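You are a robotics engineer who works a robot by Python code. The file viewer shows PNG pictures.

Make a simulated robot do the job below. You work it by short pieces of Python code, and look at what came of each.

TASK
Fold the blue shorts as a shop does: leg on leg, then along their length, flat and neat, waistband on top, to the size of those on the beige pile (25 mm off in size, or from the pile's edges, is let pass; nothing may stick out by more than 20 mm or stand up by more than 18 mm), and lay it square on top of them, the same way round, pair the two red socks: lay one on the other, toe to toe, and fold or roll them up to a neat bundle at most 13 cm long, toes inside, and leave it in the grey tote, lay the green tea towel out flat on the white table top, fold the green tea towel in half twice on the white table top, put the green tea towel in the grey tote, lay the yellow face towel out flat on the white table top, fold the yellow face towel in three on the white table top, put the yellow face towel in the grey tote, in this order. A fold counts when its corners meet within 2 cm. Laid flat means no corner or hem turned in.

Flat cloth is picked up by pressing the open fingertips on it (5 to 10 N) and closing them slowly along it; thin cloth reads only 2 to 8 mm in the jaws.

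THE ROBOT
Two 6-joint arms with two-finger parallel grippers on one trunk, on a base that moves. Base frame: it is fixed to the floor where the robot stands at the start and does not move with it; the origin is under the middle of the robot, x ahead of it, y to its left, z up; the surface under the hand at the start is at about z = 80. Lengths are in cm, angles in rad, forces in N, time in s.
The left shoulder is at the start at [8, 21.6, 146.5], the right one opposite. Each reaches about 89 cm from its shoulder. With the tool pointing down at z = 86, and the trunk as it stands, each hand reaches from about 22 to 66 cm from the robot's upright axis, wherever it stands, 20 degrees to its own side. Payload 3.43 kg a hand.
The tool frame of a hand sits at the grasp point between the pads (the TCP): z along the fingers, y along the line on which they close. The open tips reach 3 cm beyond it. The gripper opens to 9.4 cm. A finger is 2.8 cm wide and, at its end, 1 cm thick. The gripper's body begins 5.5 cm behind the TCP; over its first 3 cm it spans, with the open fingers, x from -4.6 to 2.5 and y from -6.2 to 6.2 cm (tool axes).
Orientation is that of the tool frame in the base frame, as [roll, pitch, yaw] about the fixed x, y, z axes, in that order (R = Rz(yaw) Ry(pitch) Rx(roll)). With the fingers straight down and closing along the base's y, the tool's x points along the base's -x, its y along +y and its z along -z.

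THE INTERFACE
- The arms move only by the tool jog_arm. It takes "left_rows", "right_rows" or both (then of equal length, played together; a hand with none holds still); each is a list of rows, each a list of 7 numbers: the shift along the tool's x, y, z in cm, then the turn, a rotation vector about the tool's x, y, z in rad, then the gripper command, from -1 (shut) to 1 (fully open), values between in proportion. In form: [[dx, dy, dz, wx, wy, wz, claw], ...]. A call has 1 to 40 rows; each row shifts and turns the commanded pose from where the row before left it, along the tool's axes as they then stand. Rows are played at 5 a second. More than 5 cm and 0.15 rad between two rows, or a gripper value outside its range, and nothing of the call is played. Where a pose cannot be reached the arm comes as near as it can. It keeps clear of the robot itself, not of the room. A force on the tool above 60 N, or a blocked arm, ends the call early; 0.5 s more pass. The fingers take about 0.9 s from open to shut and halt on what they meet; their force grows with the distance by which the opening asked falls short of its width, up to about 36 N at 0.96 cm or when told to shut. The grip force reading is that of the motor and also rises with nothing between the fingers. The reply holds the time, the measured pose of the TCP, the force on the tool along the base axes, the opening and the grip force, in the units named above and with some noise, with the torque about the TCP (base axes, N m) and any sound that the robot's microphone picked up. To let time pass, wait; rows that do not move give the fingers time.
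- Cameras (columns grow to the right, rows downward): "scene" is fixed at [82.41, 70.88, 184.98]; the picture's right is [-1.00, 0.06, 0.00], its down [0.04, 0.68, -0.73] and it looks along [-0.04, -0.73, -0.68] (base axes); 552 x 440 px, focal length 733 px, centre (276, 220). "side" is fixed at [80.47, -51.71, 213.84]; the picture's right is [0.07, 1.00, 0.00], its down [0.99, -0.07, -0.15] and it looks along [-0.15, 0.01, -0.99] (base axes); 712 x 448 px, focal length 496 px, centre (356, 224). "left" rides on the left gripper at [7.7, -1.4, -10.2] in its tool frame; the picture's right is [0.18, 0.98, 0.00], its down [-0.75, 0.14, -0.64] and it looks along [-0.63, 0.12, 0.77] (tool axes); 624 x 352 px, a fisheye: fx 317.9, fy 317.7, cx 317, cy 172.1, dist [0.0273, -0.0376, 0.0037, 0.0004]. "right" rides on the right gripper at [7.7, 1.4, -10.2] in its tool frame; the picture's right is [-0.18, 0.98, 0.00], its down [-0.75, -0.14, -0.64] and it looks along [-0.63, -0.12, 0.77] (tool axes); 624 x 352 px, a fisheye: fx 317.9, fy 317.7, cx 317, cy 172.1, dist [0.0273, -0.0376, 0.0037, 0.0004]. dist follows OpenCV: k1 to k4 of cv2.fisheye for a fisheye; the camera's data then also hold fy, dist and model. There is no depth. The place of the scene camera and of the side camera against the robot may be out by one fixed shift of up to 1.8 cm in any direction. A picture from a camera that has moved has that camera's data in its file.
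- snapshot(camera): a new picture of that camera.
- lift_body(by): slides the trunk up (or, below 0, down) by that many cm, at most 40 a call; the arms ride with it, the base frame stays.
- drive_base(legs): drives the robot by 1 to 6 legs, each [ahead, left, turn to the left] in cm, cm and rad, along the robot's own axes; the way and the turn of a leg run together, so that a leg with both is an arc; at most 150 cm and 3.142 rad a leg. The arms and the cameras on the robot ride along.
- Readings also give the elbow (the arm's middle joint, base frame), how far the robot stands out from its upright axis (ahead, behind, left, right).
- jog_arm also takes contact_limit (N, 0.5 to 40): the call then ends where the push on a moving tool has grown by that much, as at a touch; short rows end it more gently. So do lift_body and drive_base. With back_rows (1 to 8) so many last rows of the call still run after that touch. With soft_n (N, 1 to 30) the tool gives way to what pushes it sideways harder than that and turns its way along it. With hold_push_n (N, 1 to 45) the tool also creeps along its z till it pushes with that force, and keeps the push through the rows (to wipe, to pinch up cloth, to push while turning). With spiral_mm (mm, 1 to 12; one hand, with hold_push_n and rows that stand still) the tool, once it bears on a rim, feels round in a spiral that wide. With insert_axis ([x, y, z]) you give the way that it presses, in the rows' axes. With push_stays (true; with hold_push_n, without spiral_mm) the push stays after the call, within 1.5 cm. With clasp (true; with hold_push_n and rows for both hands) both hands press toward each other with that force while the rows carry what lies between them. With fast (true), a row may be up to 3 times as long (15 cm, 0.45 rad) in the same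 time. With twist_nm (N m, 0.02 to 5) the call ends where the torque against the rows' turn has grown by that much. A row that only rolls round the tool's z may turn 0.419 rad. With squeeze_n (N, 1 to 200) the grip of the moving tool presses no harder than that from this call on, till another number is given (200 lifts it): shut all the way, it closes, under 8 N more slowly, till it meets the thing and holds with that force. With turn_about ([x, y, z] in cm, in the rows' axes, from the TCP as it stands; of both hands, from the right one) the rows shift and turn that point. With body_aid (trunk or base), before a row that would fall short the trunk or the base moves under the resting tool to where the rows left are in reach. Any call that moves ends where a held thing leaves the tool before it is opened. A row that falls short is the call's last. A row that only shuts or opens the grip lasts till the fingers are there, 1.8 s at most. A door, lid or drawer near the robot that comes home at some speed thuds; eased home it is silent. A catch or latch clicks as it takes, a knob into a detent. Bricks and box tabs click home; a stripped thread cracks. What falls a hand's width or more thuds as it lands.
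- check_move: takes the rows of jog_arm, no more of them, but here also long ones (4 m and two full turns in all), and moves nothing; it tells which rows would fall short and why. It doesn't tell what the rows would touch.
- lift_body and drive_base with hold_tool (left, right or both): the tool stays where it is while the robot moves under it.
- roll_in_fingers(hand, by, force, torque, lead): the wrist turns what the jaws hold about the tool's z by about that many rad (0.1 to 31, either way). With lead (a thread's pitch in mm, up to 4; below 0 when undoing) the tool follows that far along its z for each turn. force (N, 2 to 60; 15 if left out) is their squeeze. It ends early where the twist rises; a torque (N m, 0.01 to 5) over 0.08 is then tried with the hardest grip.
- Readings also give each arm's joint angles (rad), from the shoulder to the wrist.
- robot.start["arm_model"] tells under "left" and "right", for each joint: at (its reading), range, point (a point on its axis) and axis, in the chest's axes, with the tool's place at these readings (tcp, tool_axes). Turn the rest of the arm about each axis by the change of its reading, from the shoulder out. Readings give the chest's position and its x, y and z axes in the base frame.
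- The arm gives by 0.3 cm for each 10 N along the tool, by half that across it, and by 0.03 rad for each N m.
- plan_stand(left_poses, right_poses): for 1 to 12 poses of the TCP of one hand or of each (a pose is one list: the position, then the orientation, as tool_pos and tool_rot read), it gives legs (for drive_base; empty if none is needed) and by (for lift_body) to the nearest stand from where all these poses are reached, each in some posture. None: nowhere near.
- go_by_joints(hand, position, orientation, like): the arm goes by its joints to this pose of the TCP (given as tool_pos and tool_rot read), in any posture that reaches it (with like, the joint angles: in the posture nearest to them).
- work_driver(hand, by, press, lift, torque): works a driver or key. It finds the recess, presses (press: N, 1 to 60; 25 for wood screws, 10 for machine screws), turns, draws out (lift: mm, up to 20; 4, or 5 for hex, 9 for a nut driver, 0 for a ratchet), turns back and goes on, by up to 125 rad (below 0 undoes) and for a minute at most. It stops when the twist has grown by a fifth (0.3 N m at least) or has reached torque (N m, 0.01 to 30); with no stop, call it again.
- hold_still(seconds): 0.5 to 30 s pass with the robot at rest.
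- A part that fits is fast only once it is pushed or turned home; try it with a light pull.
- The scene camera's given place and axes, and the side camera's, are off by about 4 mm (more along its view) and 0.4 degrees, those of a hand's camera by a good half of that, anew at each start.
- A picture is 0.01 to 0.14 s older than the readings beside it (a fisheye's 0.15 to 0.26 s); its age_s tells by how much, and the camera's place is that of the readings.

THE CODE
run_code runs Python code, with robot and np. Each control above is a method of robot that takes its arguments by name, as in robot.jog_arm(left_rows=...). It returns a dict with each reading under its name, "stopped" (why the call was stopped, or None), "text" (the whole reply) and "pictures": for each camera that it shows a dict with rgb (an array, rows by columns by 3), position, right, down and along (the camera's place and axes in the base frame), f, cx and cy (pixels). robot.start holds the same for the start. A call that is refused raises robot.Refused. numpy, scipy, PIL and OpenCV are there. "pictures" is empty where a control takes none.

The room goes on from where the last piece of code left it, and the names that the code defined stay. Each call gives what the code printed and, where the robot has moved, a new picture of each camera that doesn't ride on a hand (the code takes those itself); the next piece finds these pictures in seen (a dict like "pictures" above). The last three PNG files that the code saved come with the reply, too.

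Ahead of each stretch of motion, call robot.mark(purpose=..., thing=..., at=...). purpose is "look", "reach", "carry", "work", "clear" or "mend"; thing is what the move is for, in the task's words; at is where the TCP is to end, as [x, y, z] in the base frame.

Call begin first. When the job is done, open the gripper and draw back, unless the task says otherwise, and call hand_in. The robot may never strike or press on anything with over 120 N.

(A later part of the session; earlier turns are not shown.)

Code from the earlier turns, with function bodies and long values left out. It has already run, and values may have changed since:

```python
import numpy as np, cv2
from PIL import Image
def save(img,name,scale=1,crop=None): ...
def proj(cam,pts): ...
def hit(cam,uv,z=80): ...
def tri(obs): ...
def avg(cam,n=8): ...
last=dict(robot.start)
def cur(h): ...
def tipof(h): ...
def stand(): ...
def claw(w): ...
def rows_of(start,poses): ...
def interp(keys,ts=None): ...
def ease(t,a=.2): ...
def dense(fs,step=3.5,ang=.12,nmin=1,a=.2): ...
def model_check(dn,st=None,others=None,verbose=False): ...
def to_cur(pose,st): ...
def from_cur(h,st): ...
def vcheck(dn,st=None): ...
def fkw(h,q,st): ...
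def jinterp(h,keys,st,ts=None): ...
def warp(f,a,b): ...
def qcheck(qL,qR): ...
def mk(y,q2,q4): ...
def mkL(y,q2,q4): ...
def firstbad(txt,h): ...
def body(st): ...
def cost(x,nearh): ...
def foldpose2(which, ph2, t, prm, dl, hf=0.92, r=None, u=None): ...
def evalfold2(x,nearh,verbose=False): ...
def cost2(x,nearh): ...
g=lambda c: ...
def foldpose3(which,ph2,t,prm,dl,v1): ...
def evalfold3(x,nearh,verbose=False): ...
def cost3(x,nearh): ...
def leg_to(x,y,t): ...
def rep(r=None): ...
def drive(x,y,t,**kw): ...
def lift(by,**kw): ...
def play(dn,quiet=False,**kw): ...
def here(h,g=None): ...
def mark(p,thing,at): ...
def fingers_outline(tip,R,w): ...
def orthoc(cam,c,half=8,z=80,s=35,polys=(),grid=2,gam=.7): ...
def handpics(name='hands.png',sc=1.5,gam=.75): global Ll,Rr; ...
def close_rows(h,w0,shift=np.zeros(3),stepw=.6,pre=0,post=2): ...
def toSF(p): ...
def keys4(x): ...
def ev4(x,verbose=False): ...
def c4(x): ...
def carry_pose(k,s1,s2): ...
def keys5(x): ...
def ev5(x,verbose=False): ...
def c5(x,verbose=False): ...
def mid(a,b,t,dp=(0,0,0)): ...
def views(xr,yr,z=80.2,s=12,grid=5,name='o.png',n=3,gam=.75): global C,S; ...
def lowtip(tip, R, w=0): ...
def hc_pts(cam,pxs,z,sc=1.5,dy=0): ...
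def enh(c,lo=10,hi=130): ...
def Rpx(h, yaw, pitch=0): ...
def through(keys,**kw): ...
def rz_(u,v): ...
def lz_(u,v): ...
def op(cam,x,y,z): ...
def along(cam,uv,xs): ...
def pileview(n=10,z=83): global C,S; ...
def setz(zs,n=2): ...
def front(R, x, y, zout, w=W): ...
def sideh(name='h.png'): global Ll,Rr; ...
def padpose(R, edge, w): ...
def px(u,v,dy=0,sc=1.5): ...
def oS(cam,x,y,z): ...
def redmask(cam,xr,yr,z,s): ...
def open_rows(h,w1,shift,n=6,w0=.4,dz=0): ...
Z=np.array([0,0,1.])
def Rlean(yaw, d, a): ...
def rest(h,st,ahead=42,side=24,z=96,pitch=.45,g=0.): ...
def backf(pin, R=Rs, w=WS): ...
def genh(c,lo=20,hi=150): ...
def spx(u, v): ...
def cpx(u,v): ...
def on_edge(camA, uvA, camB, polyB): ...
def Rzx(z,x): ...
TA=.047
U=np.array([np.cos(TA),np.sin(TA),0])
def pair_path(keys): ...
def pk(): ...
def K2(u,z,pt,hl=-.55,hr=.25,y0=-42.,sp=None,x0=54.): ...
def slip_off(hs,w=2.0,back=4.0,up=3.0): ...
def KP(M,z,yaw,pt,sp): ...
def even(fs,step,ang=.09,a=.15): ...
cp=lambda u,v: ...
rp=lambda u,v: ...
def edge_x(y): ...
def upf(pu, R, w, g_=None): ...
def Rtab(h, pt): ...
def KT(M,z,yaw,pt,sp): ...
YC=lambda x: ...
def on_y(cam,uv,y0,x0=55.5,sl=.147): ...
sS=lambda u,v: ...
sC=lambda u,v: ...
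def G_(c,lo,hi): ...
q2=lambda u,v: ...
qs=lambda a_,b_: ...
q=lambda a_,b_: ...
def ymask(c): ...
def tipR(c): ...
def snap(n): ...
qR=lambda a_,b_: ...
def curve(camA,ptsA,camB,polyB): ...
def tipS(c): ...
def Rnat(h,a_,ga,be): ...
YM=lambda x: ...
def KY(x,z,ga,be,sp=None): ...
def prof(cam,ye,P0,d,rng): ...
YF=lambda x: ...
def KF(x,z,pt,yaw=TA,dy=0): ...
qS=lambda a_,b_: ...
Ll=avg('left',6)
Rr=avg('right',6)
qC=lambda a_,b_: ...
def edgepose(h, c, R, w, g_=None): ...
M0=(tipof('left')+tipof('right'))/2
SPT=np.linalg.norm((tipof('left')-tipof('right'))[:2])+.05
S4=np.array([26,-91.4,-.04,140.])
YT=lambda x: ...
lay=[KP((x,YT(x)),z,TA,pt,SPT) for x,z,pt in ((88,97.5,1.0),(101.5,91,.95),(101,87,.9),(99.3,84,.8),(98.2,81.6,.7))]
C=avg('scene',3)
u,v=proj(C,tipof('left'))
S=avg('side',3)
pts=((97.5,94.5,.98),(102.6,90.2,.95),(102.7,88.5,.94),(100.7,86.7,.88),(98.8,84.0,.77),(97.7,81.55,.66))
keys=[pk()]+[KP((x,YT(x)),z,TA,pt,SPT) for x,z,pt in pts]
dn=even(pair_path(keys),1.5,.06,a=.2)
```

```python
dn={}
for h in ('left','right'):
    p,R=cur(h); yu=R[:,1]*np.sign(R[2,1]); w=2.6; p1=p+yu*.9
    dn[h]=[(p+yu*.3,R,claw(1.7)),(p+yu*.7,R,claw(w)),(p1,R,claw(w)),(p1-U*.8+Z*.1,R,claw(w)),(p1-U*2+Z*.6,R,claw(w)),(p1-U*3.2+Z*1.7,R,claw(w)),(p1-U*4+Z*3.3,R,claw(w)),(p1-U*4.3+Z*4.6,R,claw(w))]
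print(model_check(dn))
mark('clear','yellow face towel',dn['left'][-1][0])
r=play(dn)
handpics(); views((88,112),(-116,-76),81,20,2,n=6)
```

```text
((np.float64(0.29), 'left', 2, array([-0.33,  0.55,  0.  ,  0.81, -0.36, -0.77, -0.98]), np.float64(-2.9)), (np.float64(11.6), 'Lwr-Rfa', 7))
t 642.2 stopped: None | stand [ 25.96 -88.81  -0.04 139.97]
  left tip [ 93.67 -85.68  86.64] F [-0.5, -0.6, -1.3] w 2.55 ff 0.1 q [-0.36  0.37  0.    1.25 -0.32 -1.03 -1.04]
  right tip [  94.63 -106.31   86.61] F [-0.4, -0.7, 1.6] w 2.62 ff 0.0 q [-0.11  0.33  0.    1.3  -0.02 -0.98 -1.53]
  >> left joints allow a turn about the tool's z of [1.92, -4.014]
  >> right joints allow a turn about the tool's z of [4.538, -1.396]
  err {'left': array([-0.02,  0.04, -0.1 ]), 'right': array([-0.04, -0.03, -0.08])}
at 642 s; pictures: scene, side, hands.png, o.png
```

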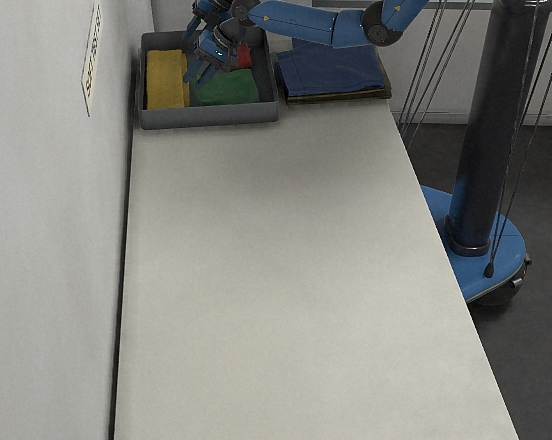

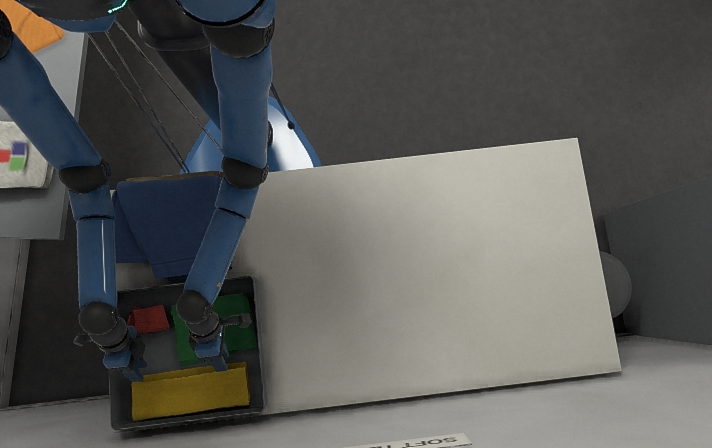

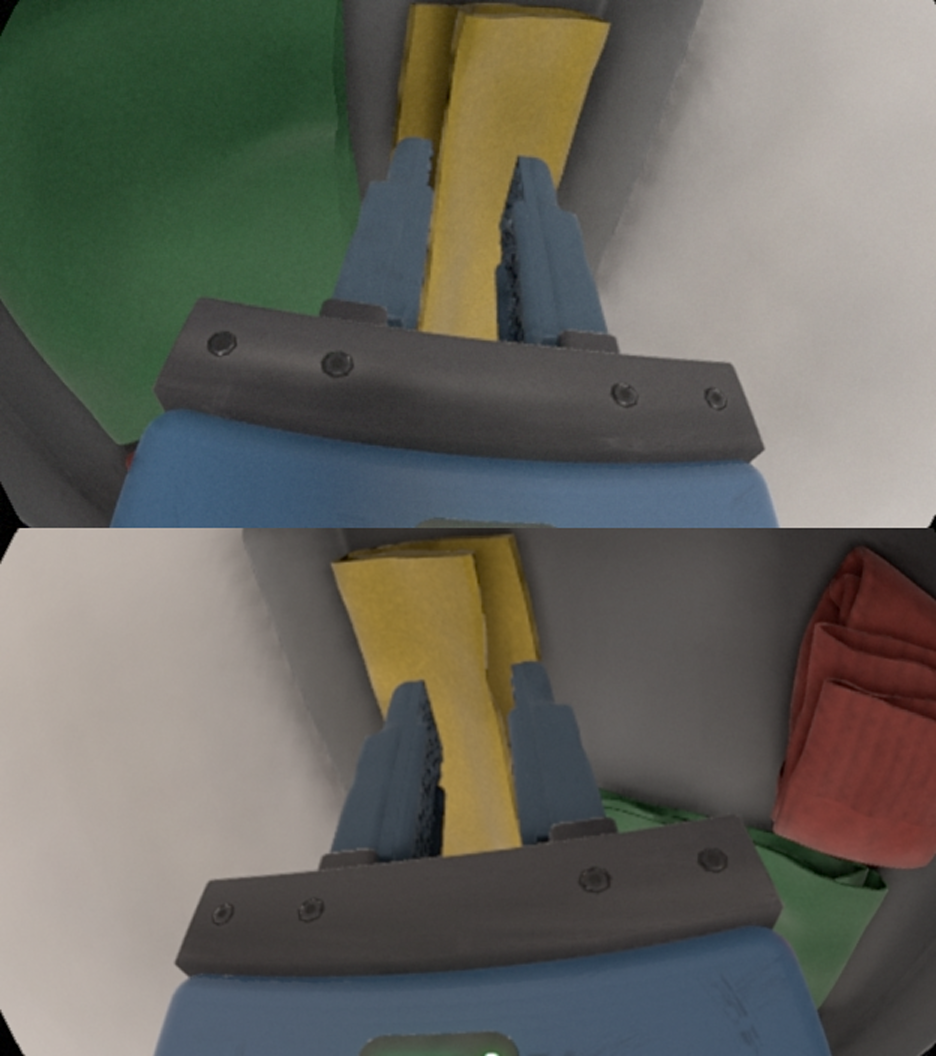

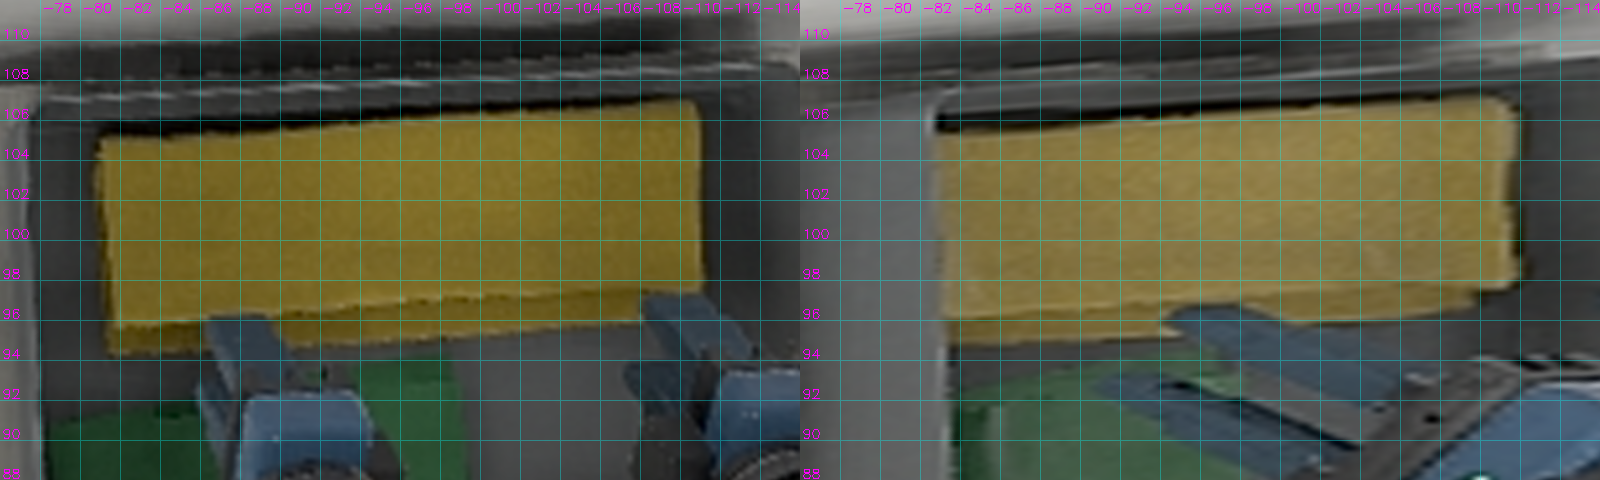

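```python
Ll=avg('left',12); Rr=avg('right',12); S=avg('side',12); C=avg('scene',12)
br=lambda a_:(np.clip((np.asarray(a_,float)-15)/150,0,1)**.8*255).astype(np.uint8)
save(np.vstack([br(Ll['rgb'])[0:45,262:412],br(Rr['rgb'])[0:45,210:360]]),'c.png',10)
save(br(np.asarray(S['rgb'])*1.3),'c2.png',11,(125,355,260,425))
save(br(np.asarray(C['rgb'])*1.3),'c3.png',12,(138,42,200,115))
```

```text
at 642 s; pictures: c.png, c2.png, c3.png
```

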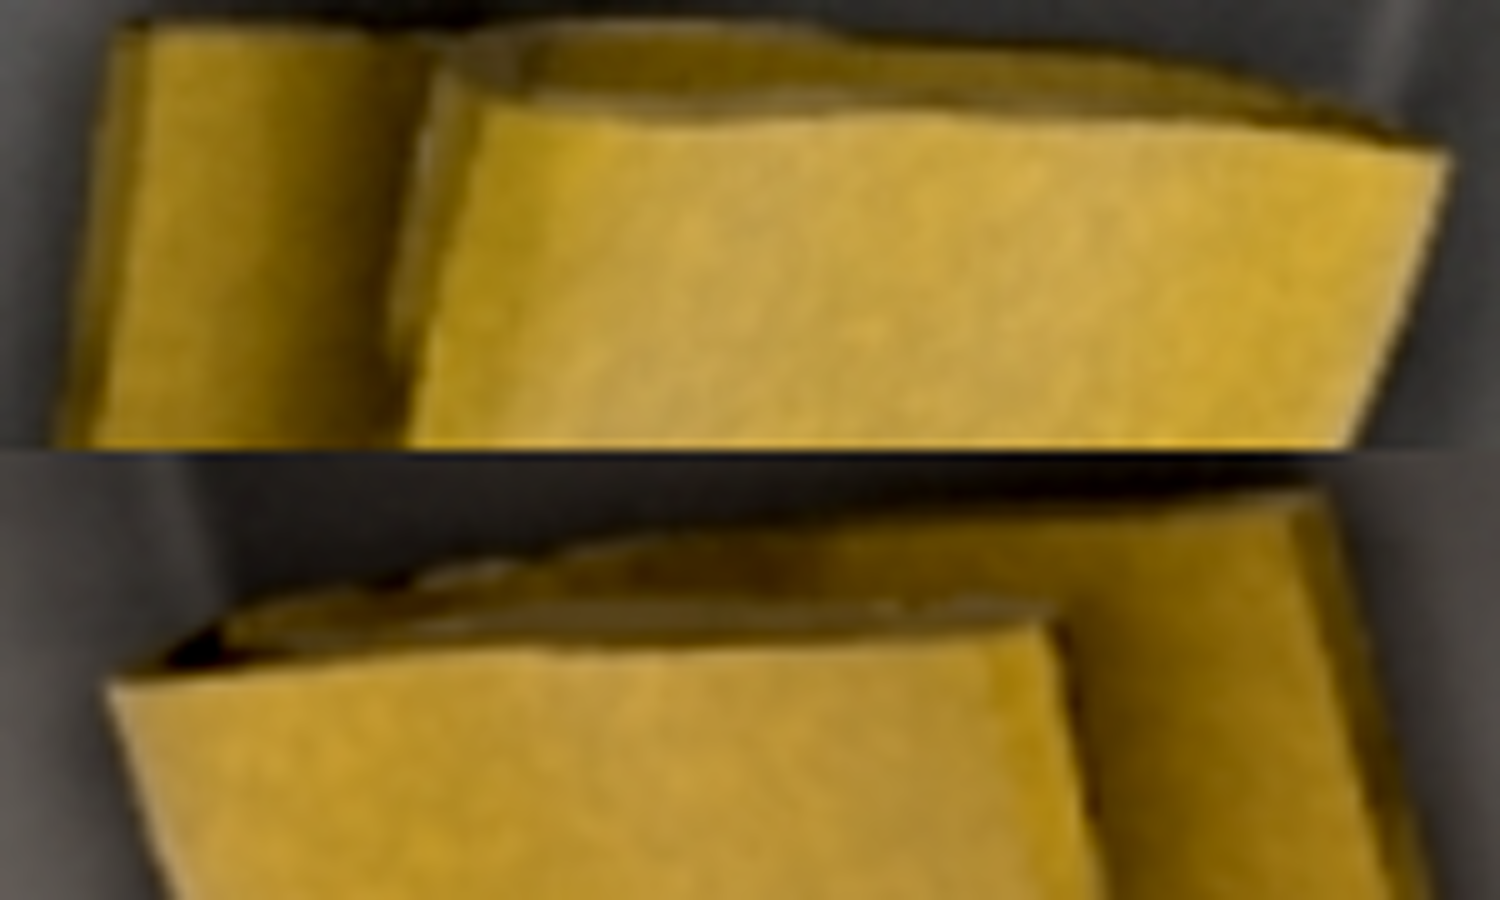

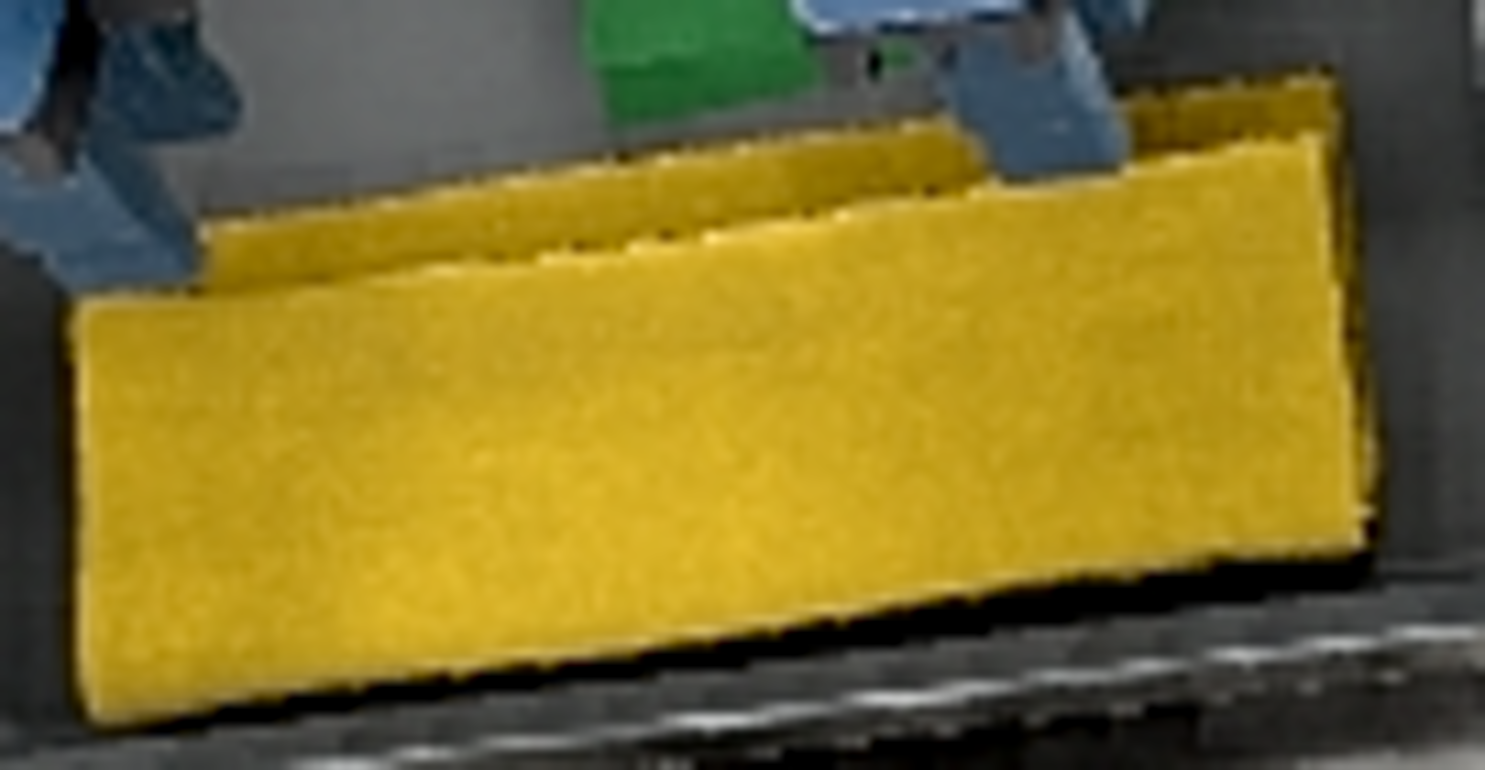

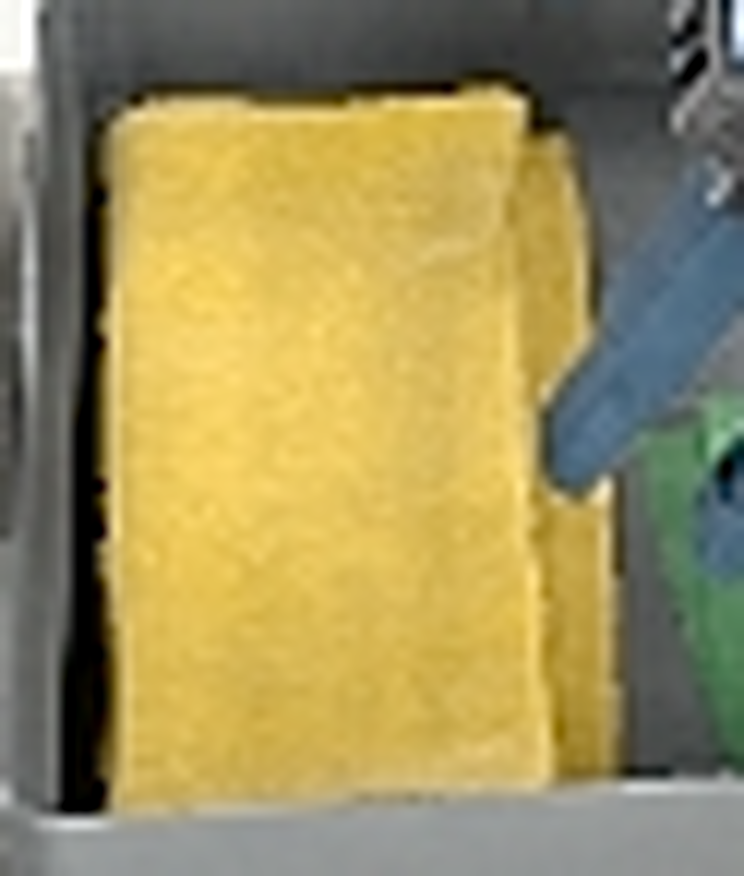

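```python
import inspect
handpics()
views((70,112),(-118,-74),81.0,16,True,n=4)
```

```text
at 642 s; pictures: hands.png, o.png
```

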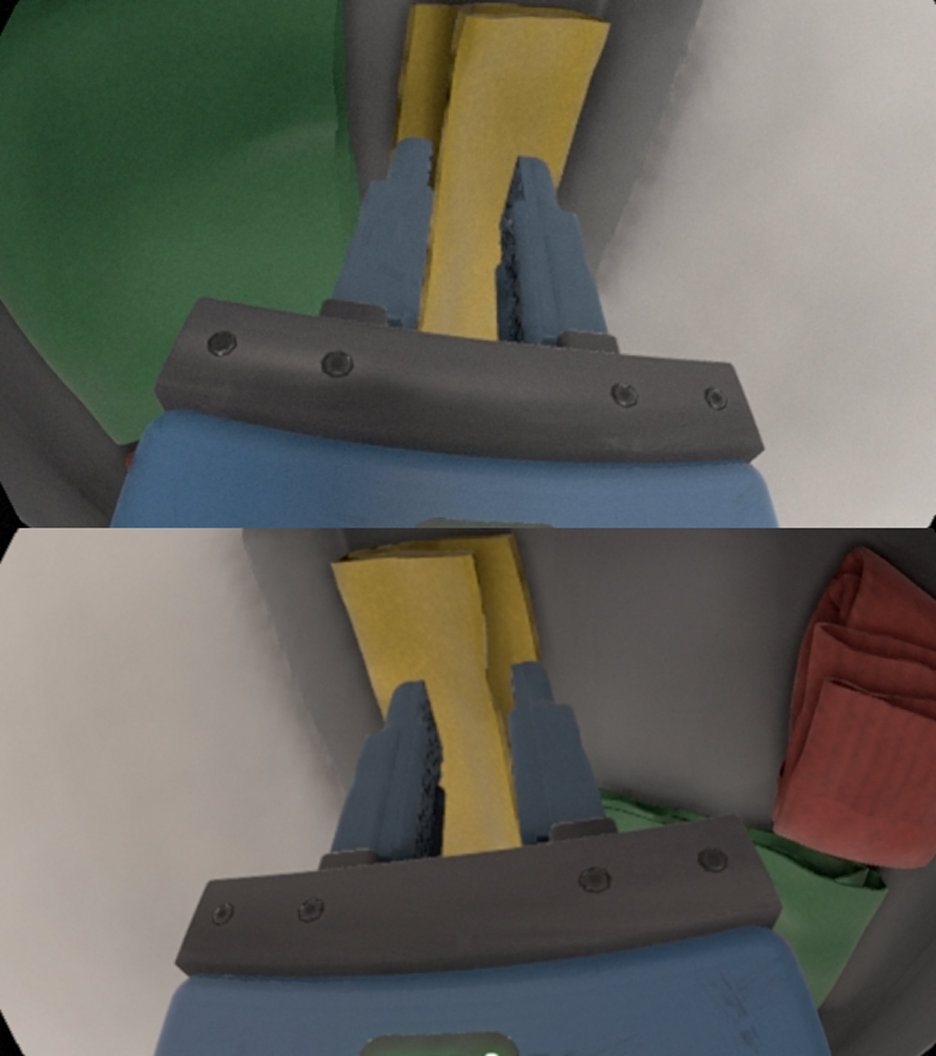

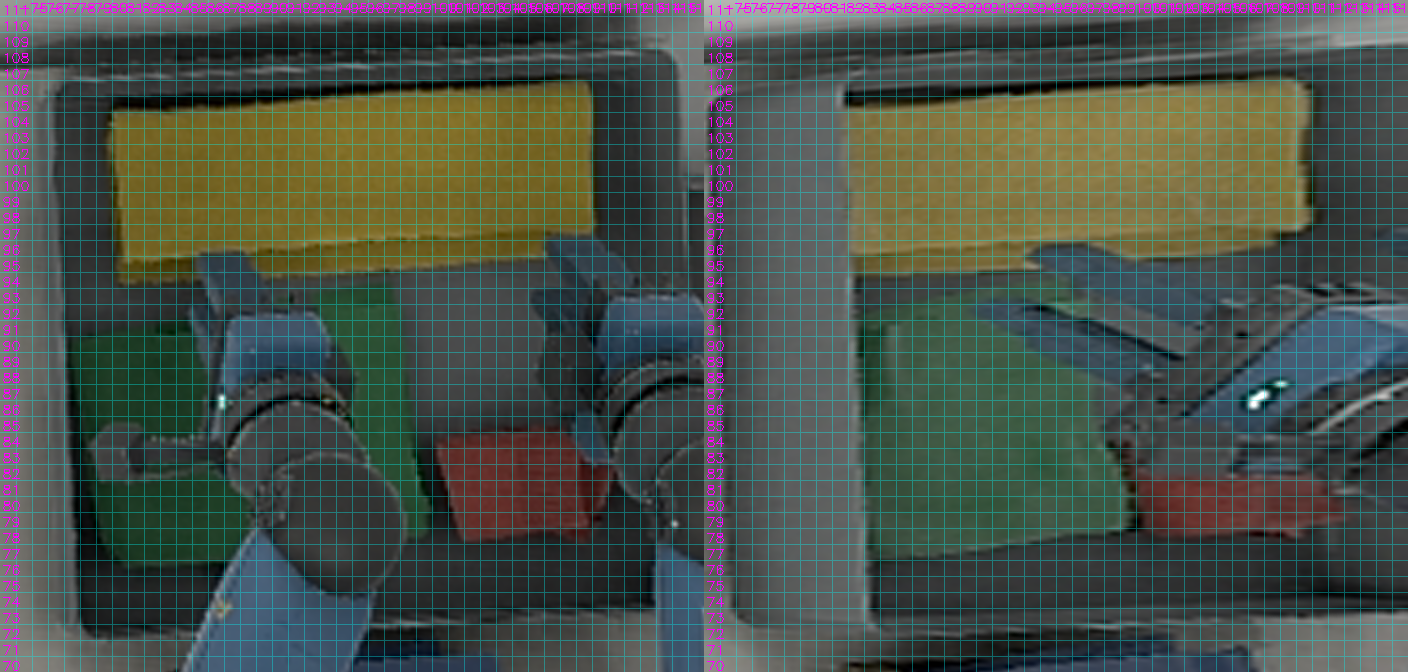

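```python
Ll=avg('left',8); Rr=avg('right',8)
def zoom(c,box,sc,gam=.7):
    x0,y0,x1,y1=box
    im=Image.fromarray((255*(c['rgb'][y0:y1,x0:x1]/255.)**gam).astype(np.uint8)).resize(((x1-x0)*sc,(y1-y0)*sc),Image.BICUBIC)
    return np.asarray(im)
a=zoom(Ll,(255,0,415,60),8); b=zoom(Rr,(210,0,370,60),8)
Image.fromarray(np.vstack([a,b])).save('z.png')
S=avg('side',10); C=avg('scene',10)
for c in (S,C):
    print([np.round(proj(c,p),1) for p in [(94.4,-81.5,81),(105.1,-81,81),(96.3,-110.8,81),(107,-110.8,81)]])
```

```text
[array([245.3, 361.8]), array([248.7, 404.5]), array([132.4, 377.3]), array([132.4, 420.5])]
[array([190.2, 110.8]), array([146.7, 113.4]), array([186. ,  50.6]), array([147.1,  51.8])]
at 642 s; pictures: z.png
```

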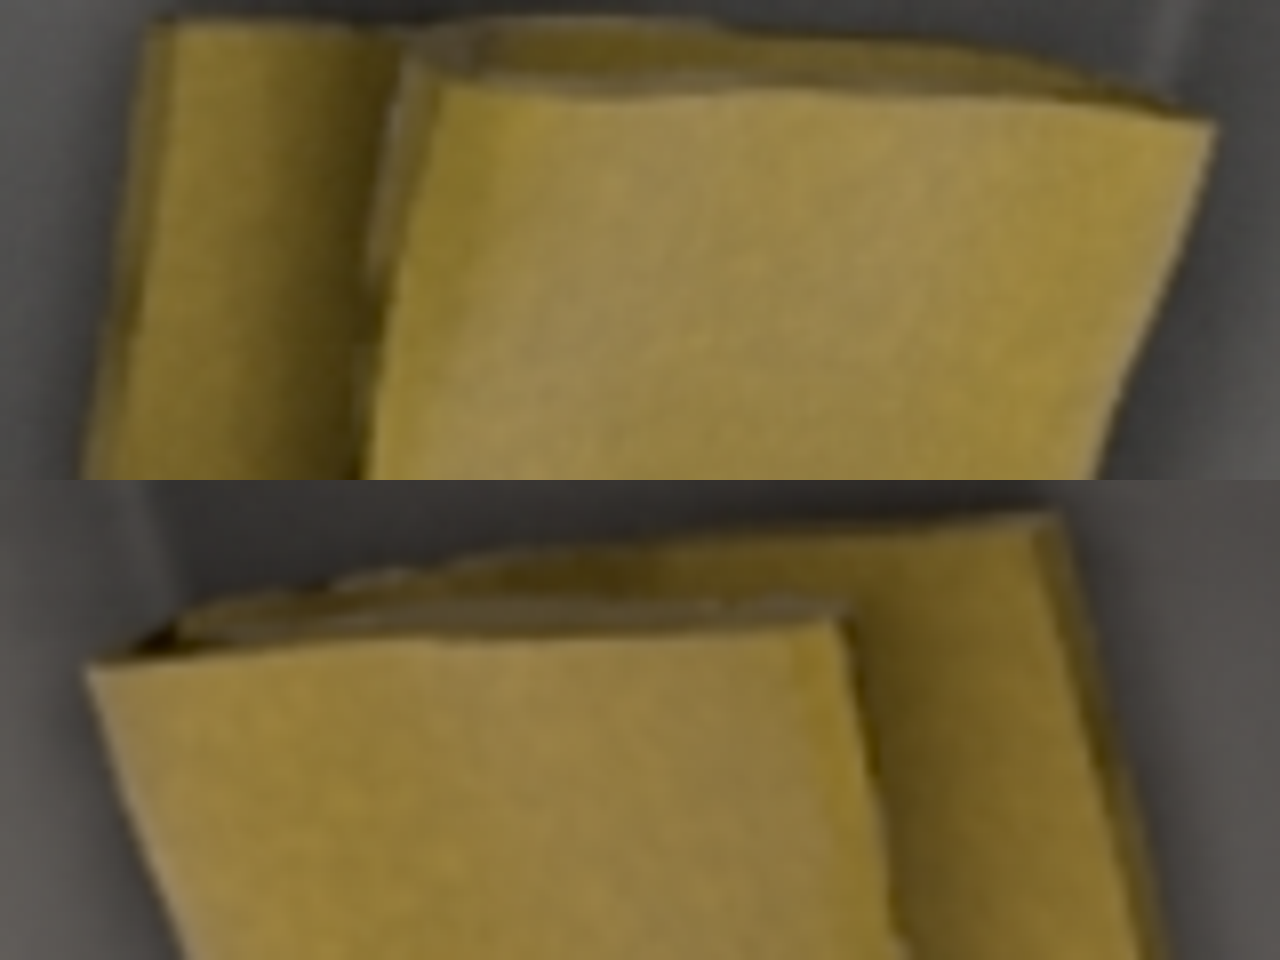

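```python
def zp(u,v,x0,dy=0,sc=8): return (x0+(u+.5)/sc-.5,(v-dy+.5)/sc-.5)
print('left cam',np.round(Ll['position'],1),'right cam',np.round(Rr['position'],1))
for nm,c,uv in [('L hem top',Ll,zp(172,25,255)),('L hem bot',Ll,zp(148,25,255)),('L nose top',Ll,zp(442,85,255)),('L nose low',Ll,zp(405,50,255)),('L far',Ll,zp(1213,125,255)),
                ('R hem top',Rr,zp(1032,532,210,480)),('R hem bot',Rr,zp(1058,515,210,480)),('R nose top',Rr,zp(838,622,210,480)),('R nose low',Rr,zp(850,603,210,480)),('R far',Rr,zp(88,668,210,480))]:
    print(nm,[hit(c,uv,z).round(2).tolist() for z in (80.4,80.8,81.2,81.6,82.0,82.4)])
def zoom2(c,box,sc,gam=.7):
    x0,y0,x1,y1=box
    im=Image.fromarray((255*np.clip(c['rgb'][y0:y1,x0:x1]/255.,0,1)**gam).astype(np.uint8)).resize(((x1-x0)*sc,(y1-y0)*sc),Image.BICUBIC)
    return np.asarray(im)
Image.fromarray(zoom2(S,(122,350,262,430),10)).save('z.png')
Image.fromarray(zoom2(C,(135,40,205,120),12)).save('z2.png')
```

```text
left cam [ 84.  -78.4  96.3] right cam [  85.8 -114.5   96.2]
L hem top [[94.3, -81.39, 80.4], [94.04, -81.32, 80.8], [93.79, -81.24, 81.2], [93.53, -81.17, 81.6], [93.27, -81.09, 82.0], [93.01, -81.02, 82.4]]
L hem bot [[94.1, -81.4, 80.4], [93.85, -81.33, 80.8], [93.6, -81.25, 81.2], [93.34, -81.18, 81.6], [93.09, -81.1, 82.0], [92.83, -81.02, 82.4]]
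L nose top [[96.86, -81.72, 80.4], [96.53, -81.64, 80.8], [96.21, -81.55, 81.2], [95.89, -81.47, 81.6], [95.56, -81.39, 82.0], [95.24, -81.3, 82.4]]
L nose low [[96.42, -81.46, 80.4], [96.11, -81.38, 80.8], [95.8, -81.31, 81.2], [95.49, -81.23, 81.6], [95.18, -81.15, 82.0], [94.86, -81.08, 82.4]]
L far [[106.89, -81.09, 80.4], [106.32, -81.02, 80.8], [105.74, -80.96, 81.2], [105.17, -80.89, 81.6], [104.59, -80.82, 82.0], [104.02, -80.75, 82.4]]
R hem top [[97.04, -110.27, 80.4], [96.75, -110.38, 80.8], [96.47, -110.49, 81.2], [96.18, -110.59, 81.6], [95.9, -110.7, 82.0], [95.61, -110.81, 82.4]]
R hem bot [[96.78, -110.42, 80.4], [96.51, -110.52, 80.8], [96.23, -110.62, 81.2], [95.95, -110.72, 81.6], [95.67, -110.83, 82.0], [95.39, -110.93, 82.4]]
R nose top [[99.04, -109.48, 80.4], [98.71, -109.6, 80.8], [98.37, -109.73, 81.2], [98.03, -109.86, 81.6], [97.7, -109.98, 82.0], [97.36, -110.11, 82.4]]
R nose low [[98.89, -109.64, 80.4], [98.56, -109.77, 80.8], [98.22, -109.89, 81.2], [97.89, -110.01, 81.6], [97.56, -110.13, 82.0], [97.23, -110.26, 82.4]]
R far [[109.51, -109.05, 80.4], [108.91, -109.19, 80.8], [108.31, -109.32, 81.2], [107.71, -109.46, 81.6], [107.1, -109.6, 82.0], [106.5, -109.74, 82.4]]
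at 642 s; pictures: z.png, z2.png
```

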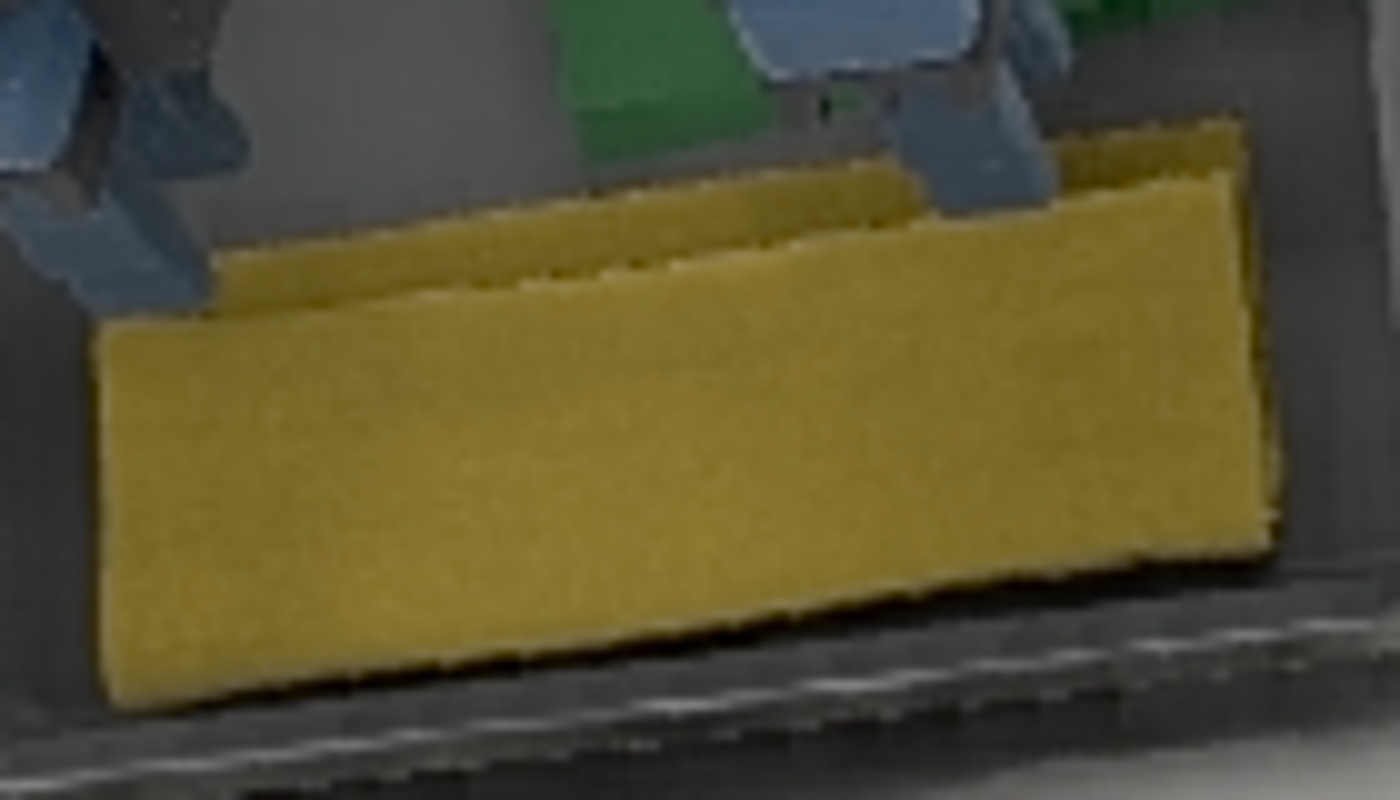

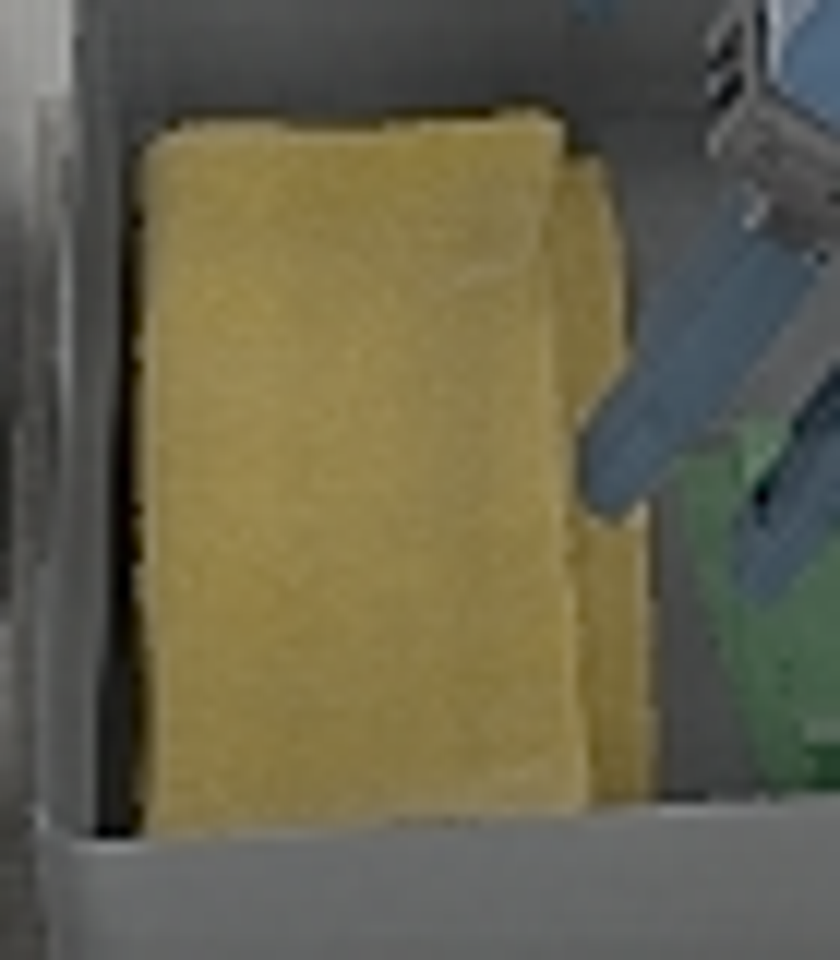

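```python
print(stand(), last['text'][:1500])
for p in (.3,.4,.5,.6,.7,.8):
    dn={'left':[edgepose('left',(94.6,-84,80.9),Rpx('left',TA,p),2.6)],'right':[edgepose('right',(96.6,-107.5,80.9),Rpx('right',TA,p),2.6)]}
    print(p,model_check(dn))
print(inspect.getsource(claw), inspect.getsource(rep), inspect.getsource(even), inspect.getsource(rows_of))
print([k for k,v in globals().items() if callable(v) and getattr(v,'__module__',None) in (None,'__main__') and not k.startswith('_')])
```

```text
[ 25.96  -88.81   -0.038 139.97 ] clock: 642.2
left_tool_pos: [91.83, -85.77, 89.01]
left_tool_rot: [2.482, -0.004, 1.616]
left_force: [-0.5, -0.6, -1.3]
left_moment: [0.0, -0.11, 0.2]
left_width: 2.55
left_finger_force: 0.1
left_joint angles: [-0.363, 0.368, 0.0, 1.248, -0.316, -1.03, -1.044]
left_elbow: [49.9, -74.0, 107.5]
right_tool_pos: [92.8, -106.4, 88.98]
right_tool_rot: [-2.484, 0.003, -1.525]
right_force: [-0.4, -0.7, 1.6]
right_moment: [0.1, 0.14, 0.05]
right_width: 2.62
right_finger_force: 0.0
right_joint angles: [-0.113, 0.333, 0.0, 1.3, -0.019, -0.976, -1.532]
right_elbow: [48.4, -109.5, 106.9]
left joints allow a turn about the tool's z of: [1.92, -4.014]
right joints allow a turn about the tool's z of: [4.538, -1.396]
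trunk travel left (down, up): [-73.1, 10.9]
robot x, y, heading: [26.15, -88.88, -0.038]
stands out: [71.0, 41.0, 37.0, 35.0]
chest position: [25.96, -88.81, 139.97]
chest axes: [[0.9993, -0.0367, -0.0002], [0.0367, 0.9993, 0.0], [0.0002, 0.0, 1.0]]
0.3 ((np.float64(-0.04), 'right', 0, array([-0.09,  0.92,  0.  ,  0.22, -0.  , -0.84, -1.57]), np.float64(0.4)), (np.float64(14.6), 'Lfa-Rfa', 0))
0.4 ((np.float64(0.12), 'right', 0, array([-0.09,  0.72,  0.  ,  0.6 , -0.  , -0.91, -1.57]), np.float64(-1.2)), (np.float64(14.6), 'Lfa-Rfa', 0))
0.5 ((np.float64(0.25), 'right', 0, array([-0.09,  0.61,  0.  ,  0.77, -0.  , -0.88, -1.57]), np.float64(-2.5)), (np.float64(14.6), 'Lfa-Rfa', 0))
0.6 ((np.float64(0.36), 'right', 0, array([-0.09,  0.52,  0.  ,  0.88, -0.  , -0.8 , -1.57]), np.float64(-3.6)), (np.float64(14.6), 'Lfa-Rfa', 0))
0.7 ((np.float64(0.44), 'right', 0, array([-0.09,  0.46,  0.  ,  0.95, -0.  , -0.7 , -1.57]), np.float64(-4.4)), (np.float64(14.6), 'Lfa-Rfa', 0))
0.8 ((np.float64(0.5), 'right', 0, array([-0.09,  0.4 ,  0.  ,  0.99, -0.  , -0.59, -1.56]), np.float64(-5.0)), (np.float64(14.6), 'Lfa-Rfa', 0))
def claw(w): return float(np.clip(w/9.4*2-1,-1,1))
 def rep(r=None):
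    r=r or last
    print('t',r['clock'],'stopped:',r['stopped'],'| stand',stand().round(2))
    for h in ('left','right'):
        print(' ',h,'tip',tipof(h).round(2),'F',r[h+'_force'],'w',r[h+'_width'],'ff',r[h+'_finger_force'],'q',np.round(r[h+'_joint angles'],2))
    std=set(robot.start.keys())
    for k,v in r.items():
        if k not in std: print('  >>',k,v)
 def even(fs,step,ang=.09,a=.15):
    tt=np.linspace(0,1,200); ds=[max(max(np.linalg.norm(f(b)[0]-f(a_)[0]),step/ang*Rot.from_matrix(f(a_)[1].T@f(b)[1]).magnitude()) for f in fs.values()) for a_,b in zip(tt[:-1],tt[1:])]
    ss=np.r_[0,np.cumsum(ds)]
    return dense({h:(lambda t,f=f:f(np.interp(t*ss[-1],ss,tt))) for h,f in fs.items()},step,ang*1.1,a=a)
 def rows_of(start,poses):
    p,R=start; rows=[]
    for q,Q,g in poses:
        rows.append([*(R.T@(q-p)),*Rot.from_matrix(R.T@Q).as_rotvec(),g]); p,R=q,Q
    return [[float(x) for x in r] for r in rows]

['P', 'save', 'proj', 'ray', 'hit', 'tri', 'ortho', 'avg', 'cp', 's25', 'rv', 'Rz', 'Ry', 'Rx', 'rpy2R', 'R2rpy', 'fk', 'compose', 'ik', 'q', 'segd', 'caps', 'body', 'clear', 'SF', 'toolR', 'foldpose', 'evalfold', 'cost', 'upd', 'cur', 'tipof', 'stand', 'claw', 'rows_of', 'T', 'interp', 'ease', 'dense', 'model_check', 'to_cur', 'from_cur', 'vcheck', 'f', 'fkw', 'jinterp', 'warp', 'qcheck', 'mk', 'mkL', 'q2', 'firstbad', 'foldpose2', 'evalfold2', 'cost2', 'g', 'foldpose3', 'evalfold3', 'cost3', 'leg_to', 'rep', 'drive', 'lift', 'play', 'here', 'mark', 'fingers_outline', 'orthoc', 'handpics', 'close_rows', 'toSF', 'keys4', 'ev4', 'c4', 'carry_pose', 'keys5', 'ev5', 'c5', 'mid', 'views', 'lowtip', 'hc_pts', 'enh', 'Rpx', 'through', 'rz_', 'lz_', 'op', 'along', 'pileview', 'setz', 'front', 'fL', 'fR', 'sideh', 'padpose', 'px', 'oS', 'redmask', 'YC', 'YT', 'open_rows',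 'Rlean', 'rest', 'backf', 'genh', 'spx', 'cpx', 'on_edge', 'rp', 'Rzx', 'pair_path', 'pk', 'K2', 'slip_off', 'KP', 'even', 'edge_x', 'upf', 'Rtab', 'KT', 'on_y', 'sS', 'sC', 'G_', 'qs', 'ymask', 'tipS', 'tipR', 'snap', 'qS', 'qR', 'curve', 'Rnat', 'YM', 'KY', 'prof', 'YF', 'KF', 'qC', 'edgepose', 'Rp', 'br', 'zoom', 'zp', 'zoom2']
at 642 s; pictures: none, as the robot has not moved
```

```python
def markpts(c,box,sc,pts):
    im=Image.fromarray(zoom(c,box,sc)); from PIL import ImageDraw
    d=ImageDraw.Draw(im)
    for p,col in pts:
        u,v=proj(c,p); u=(u-box[0]+.5)*sc; v=(v-box[1]+.5)*sc; d.ellipse([u-3,v-3,u+3,v+3],fill=col)
    return np.asarray(im)
ptsL=[((x,y,80.75),'red') for y in (-82.5,-84,-85.5) for x in (94,94.5,95)]+[((x,y,81.8),'blue') for y in (-82.5,-84,-85.5) for x in (95.5,96,96.5)]
ptsR=[((x,y,80.75),'red') for y in (-109.3,-107.8,-106.3) for x in (96,96.5,97)]+[((x,y,81.8),'blue') for y in (-109.3,-107.8,-106.3) for x in (97.5,98,98.5)]
Image.fromarray(np.hstack([markpts(Ll,(245,0,345,130),7,ptsL),markpts(Rr,(285,0,385,130),7,ptsR)])).save('z.png')
```

```text
at 642 s; pictures: z.png
```

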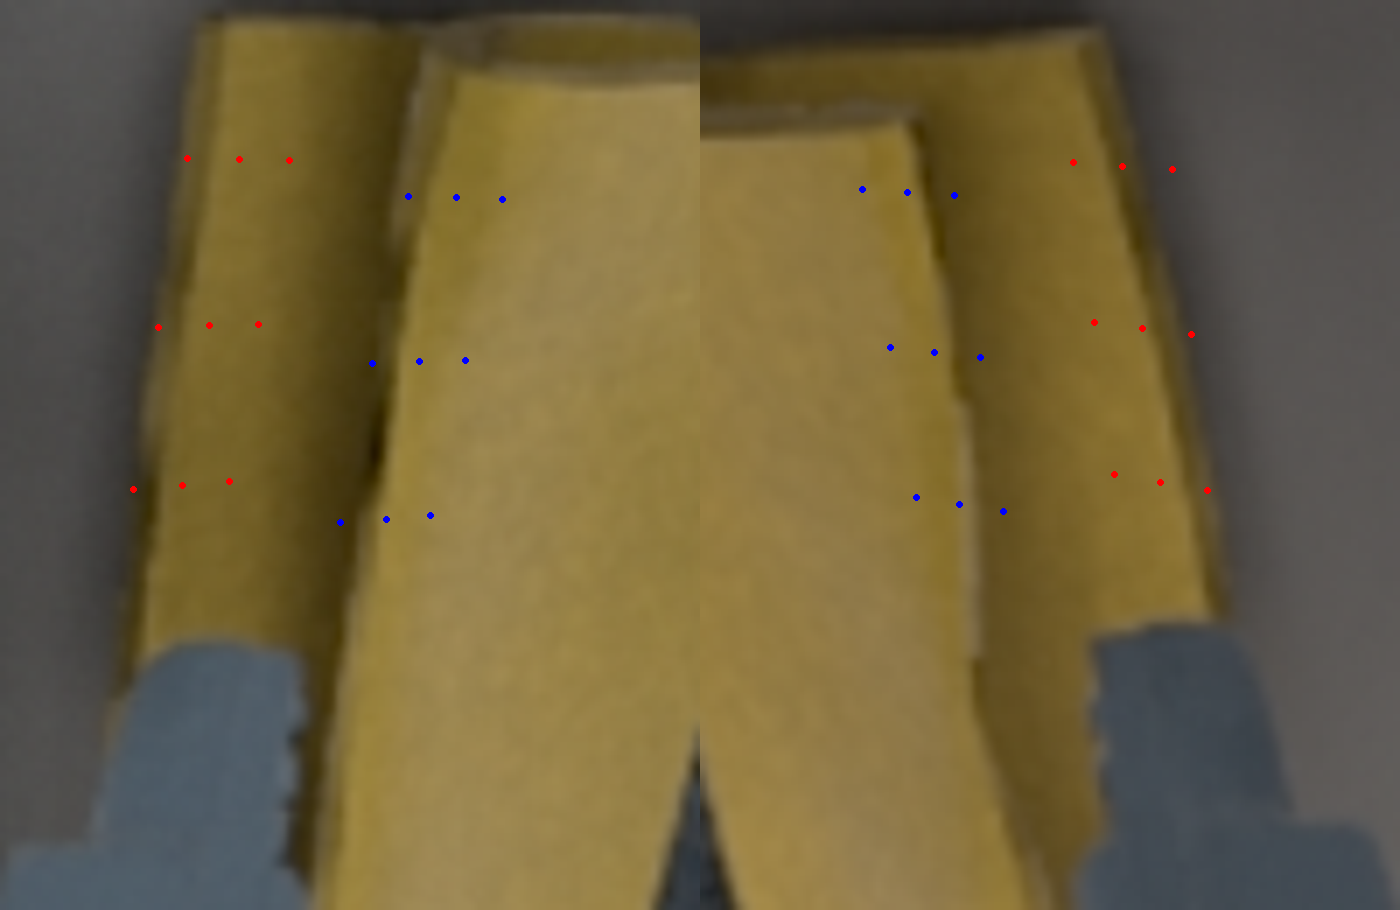

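```python
CN={'left':np.array([94.8,-83.5,0]),'right':np.array([96.95,-107.9,0])}
YN={'left':.04,'right':.07}; RN={h:Rpx(h,YN[h],.5) for h in CN}
dn=dense({h:interp([here(h),edgepose(h,CN[h]+[-1.2,0,83.4],RN[h],2.6),edgepose(h,CN[h]+[-.5,0,81.9],RN[h],2.6)]) for h in CN},1.5,.05)
d2={h:[edgepose(h,CN[h]+[x_,0,z_],RN[h],2.6) for x_,z_ in ((-.25,81.4),(-.1,81.05),(0,80.8),(0,80.65),(0,80.65),(0,80.65))] for h in CN}
al={h:dn[h]+d2[h] for h in CN}
print(len(al['left']),model_check(al)); print(vcheck(al)[:300])
mark('mend','yellow face towel',al['left'][-1][0])
r=play(dn)
if not r['stopped']: r=play(d2,contact_limit=8)
Ll=avg('left',4); Rr=avg('right',4)
Image.fromarray(np.vstack([zoom(Ll,(230,20,470,140),5),zoom(Rr,(160,20,400,140),5)])).save('z.png')
```

```text
12 ((np.float64(0.21), 'right', 9, array([-0.08,  0.63,  0.  ,  0.72,  0.02, -0.85, -1.61]), np.float64(-2.1)), (np.float64(12.4), 'Lwr-Rwr', 0))
every row is in reach
t 643.7 stopped: None | stand [ 25.98 -88.81  -0.04 139.97]
  left tip [ 96.23 -83.39  82.89] F [-0.3, 1.7, 0.3] w 2.55 ff 0.0 q [-0.28  0.53  0.    0.93 -0.2  -1.   -1.15]
  right tip [  98.28 -107.79   82.85] F [-1.6, 0.1, 2.0] w 2.62 ff 0.1 q [-0.08  0.58  0.    0.85  0.02 -0.92 -1.61]
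  >> left joints allow a turn about the tool's z of [1.745, -4.014]
  >> right joints allow a turn about the tool's z of [4.538, -1.396]
  err {'left': array([0.13, 0.04, 0.  ]), 'right': array([ 0.02, -0.01, -0.04])}
t 645.1 stopped: None | stand [ 25.88 -88.8   -0.04 139.97]
  left tip [ 96.49 -83.48  81.81] F [-0.2, 1.1, 1.9] w 2.53 ff 0.2 q [-0.28  0.56  0.    0.85 -0.21 -0.94 -1.13]
  right tip [  98.78 -107.79   81.89] F [-1.5, -0.3, 4.6] w 2.6 ff 0.0 q [-0.08  0.63  0.    0.73  0.02 -0.86 -1.61]
  >> left_mean force [-0.21, 0.87, 1.75]
  >> right_mean force [-1.63, -0.29, 4.54]
  >> left joints allow a turn about the tool's z of [1.745, -4.014]
  >> right joints allow a turn about the tool's z of [4.538, -1.396]
  err {'left': array([-0.11, -0.05,  0.17]), 'right': array([ 0.04, -0.02,  0.26])}
at 645 s; pictures: scene, side, z.png
```

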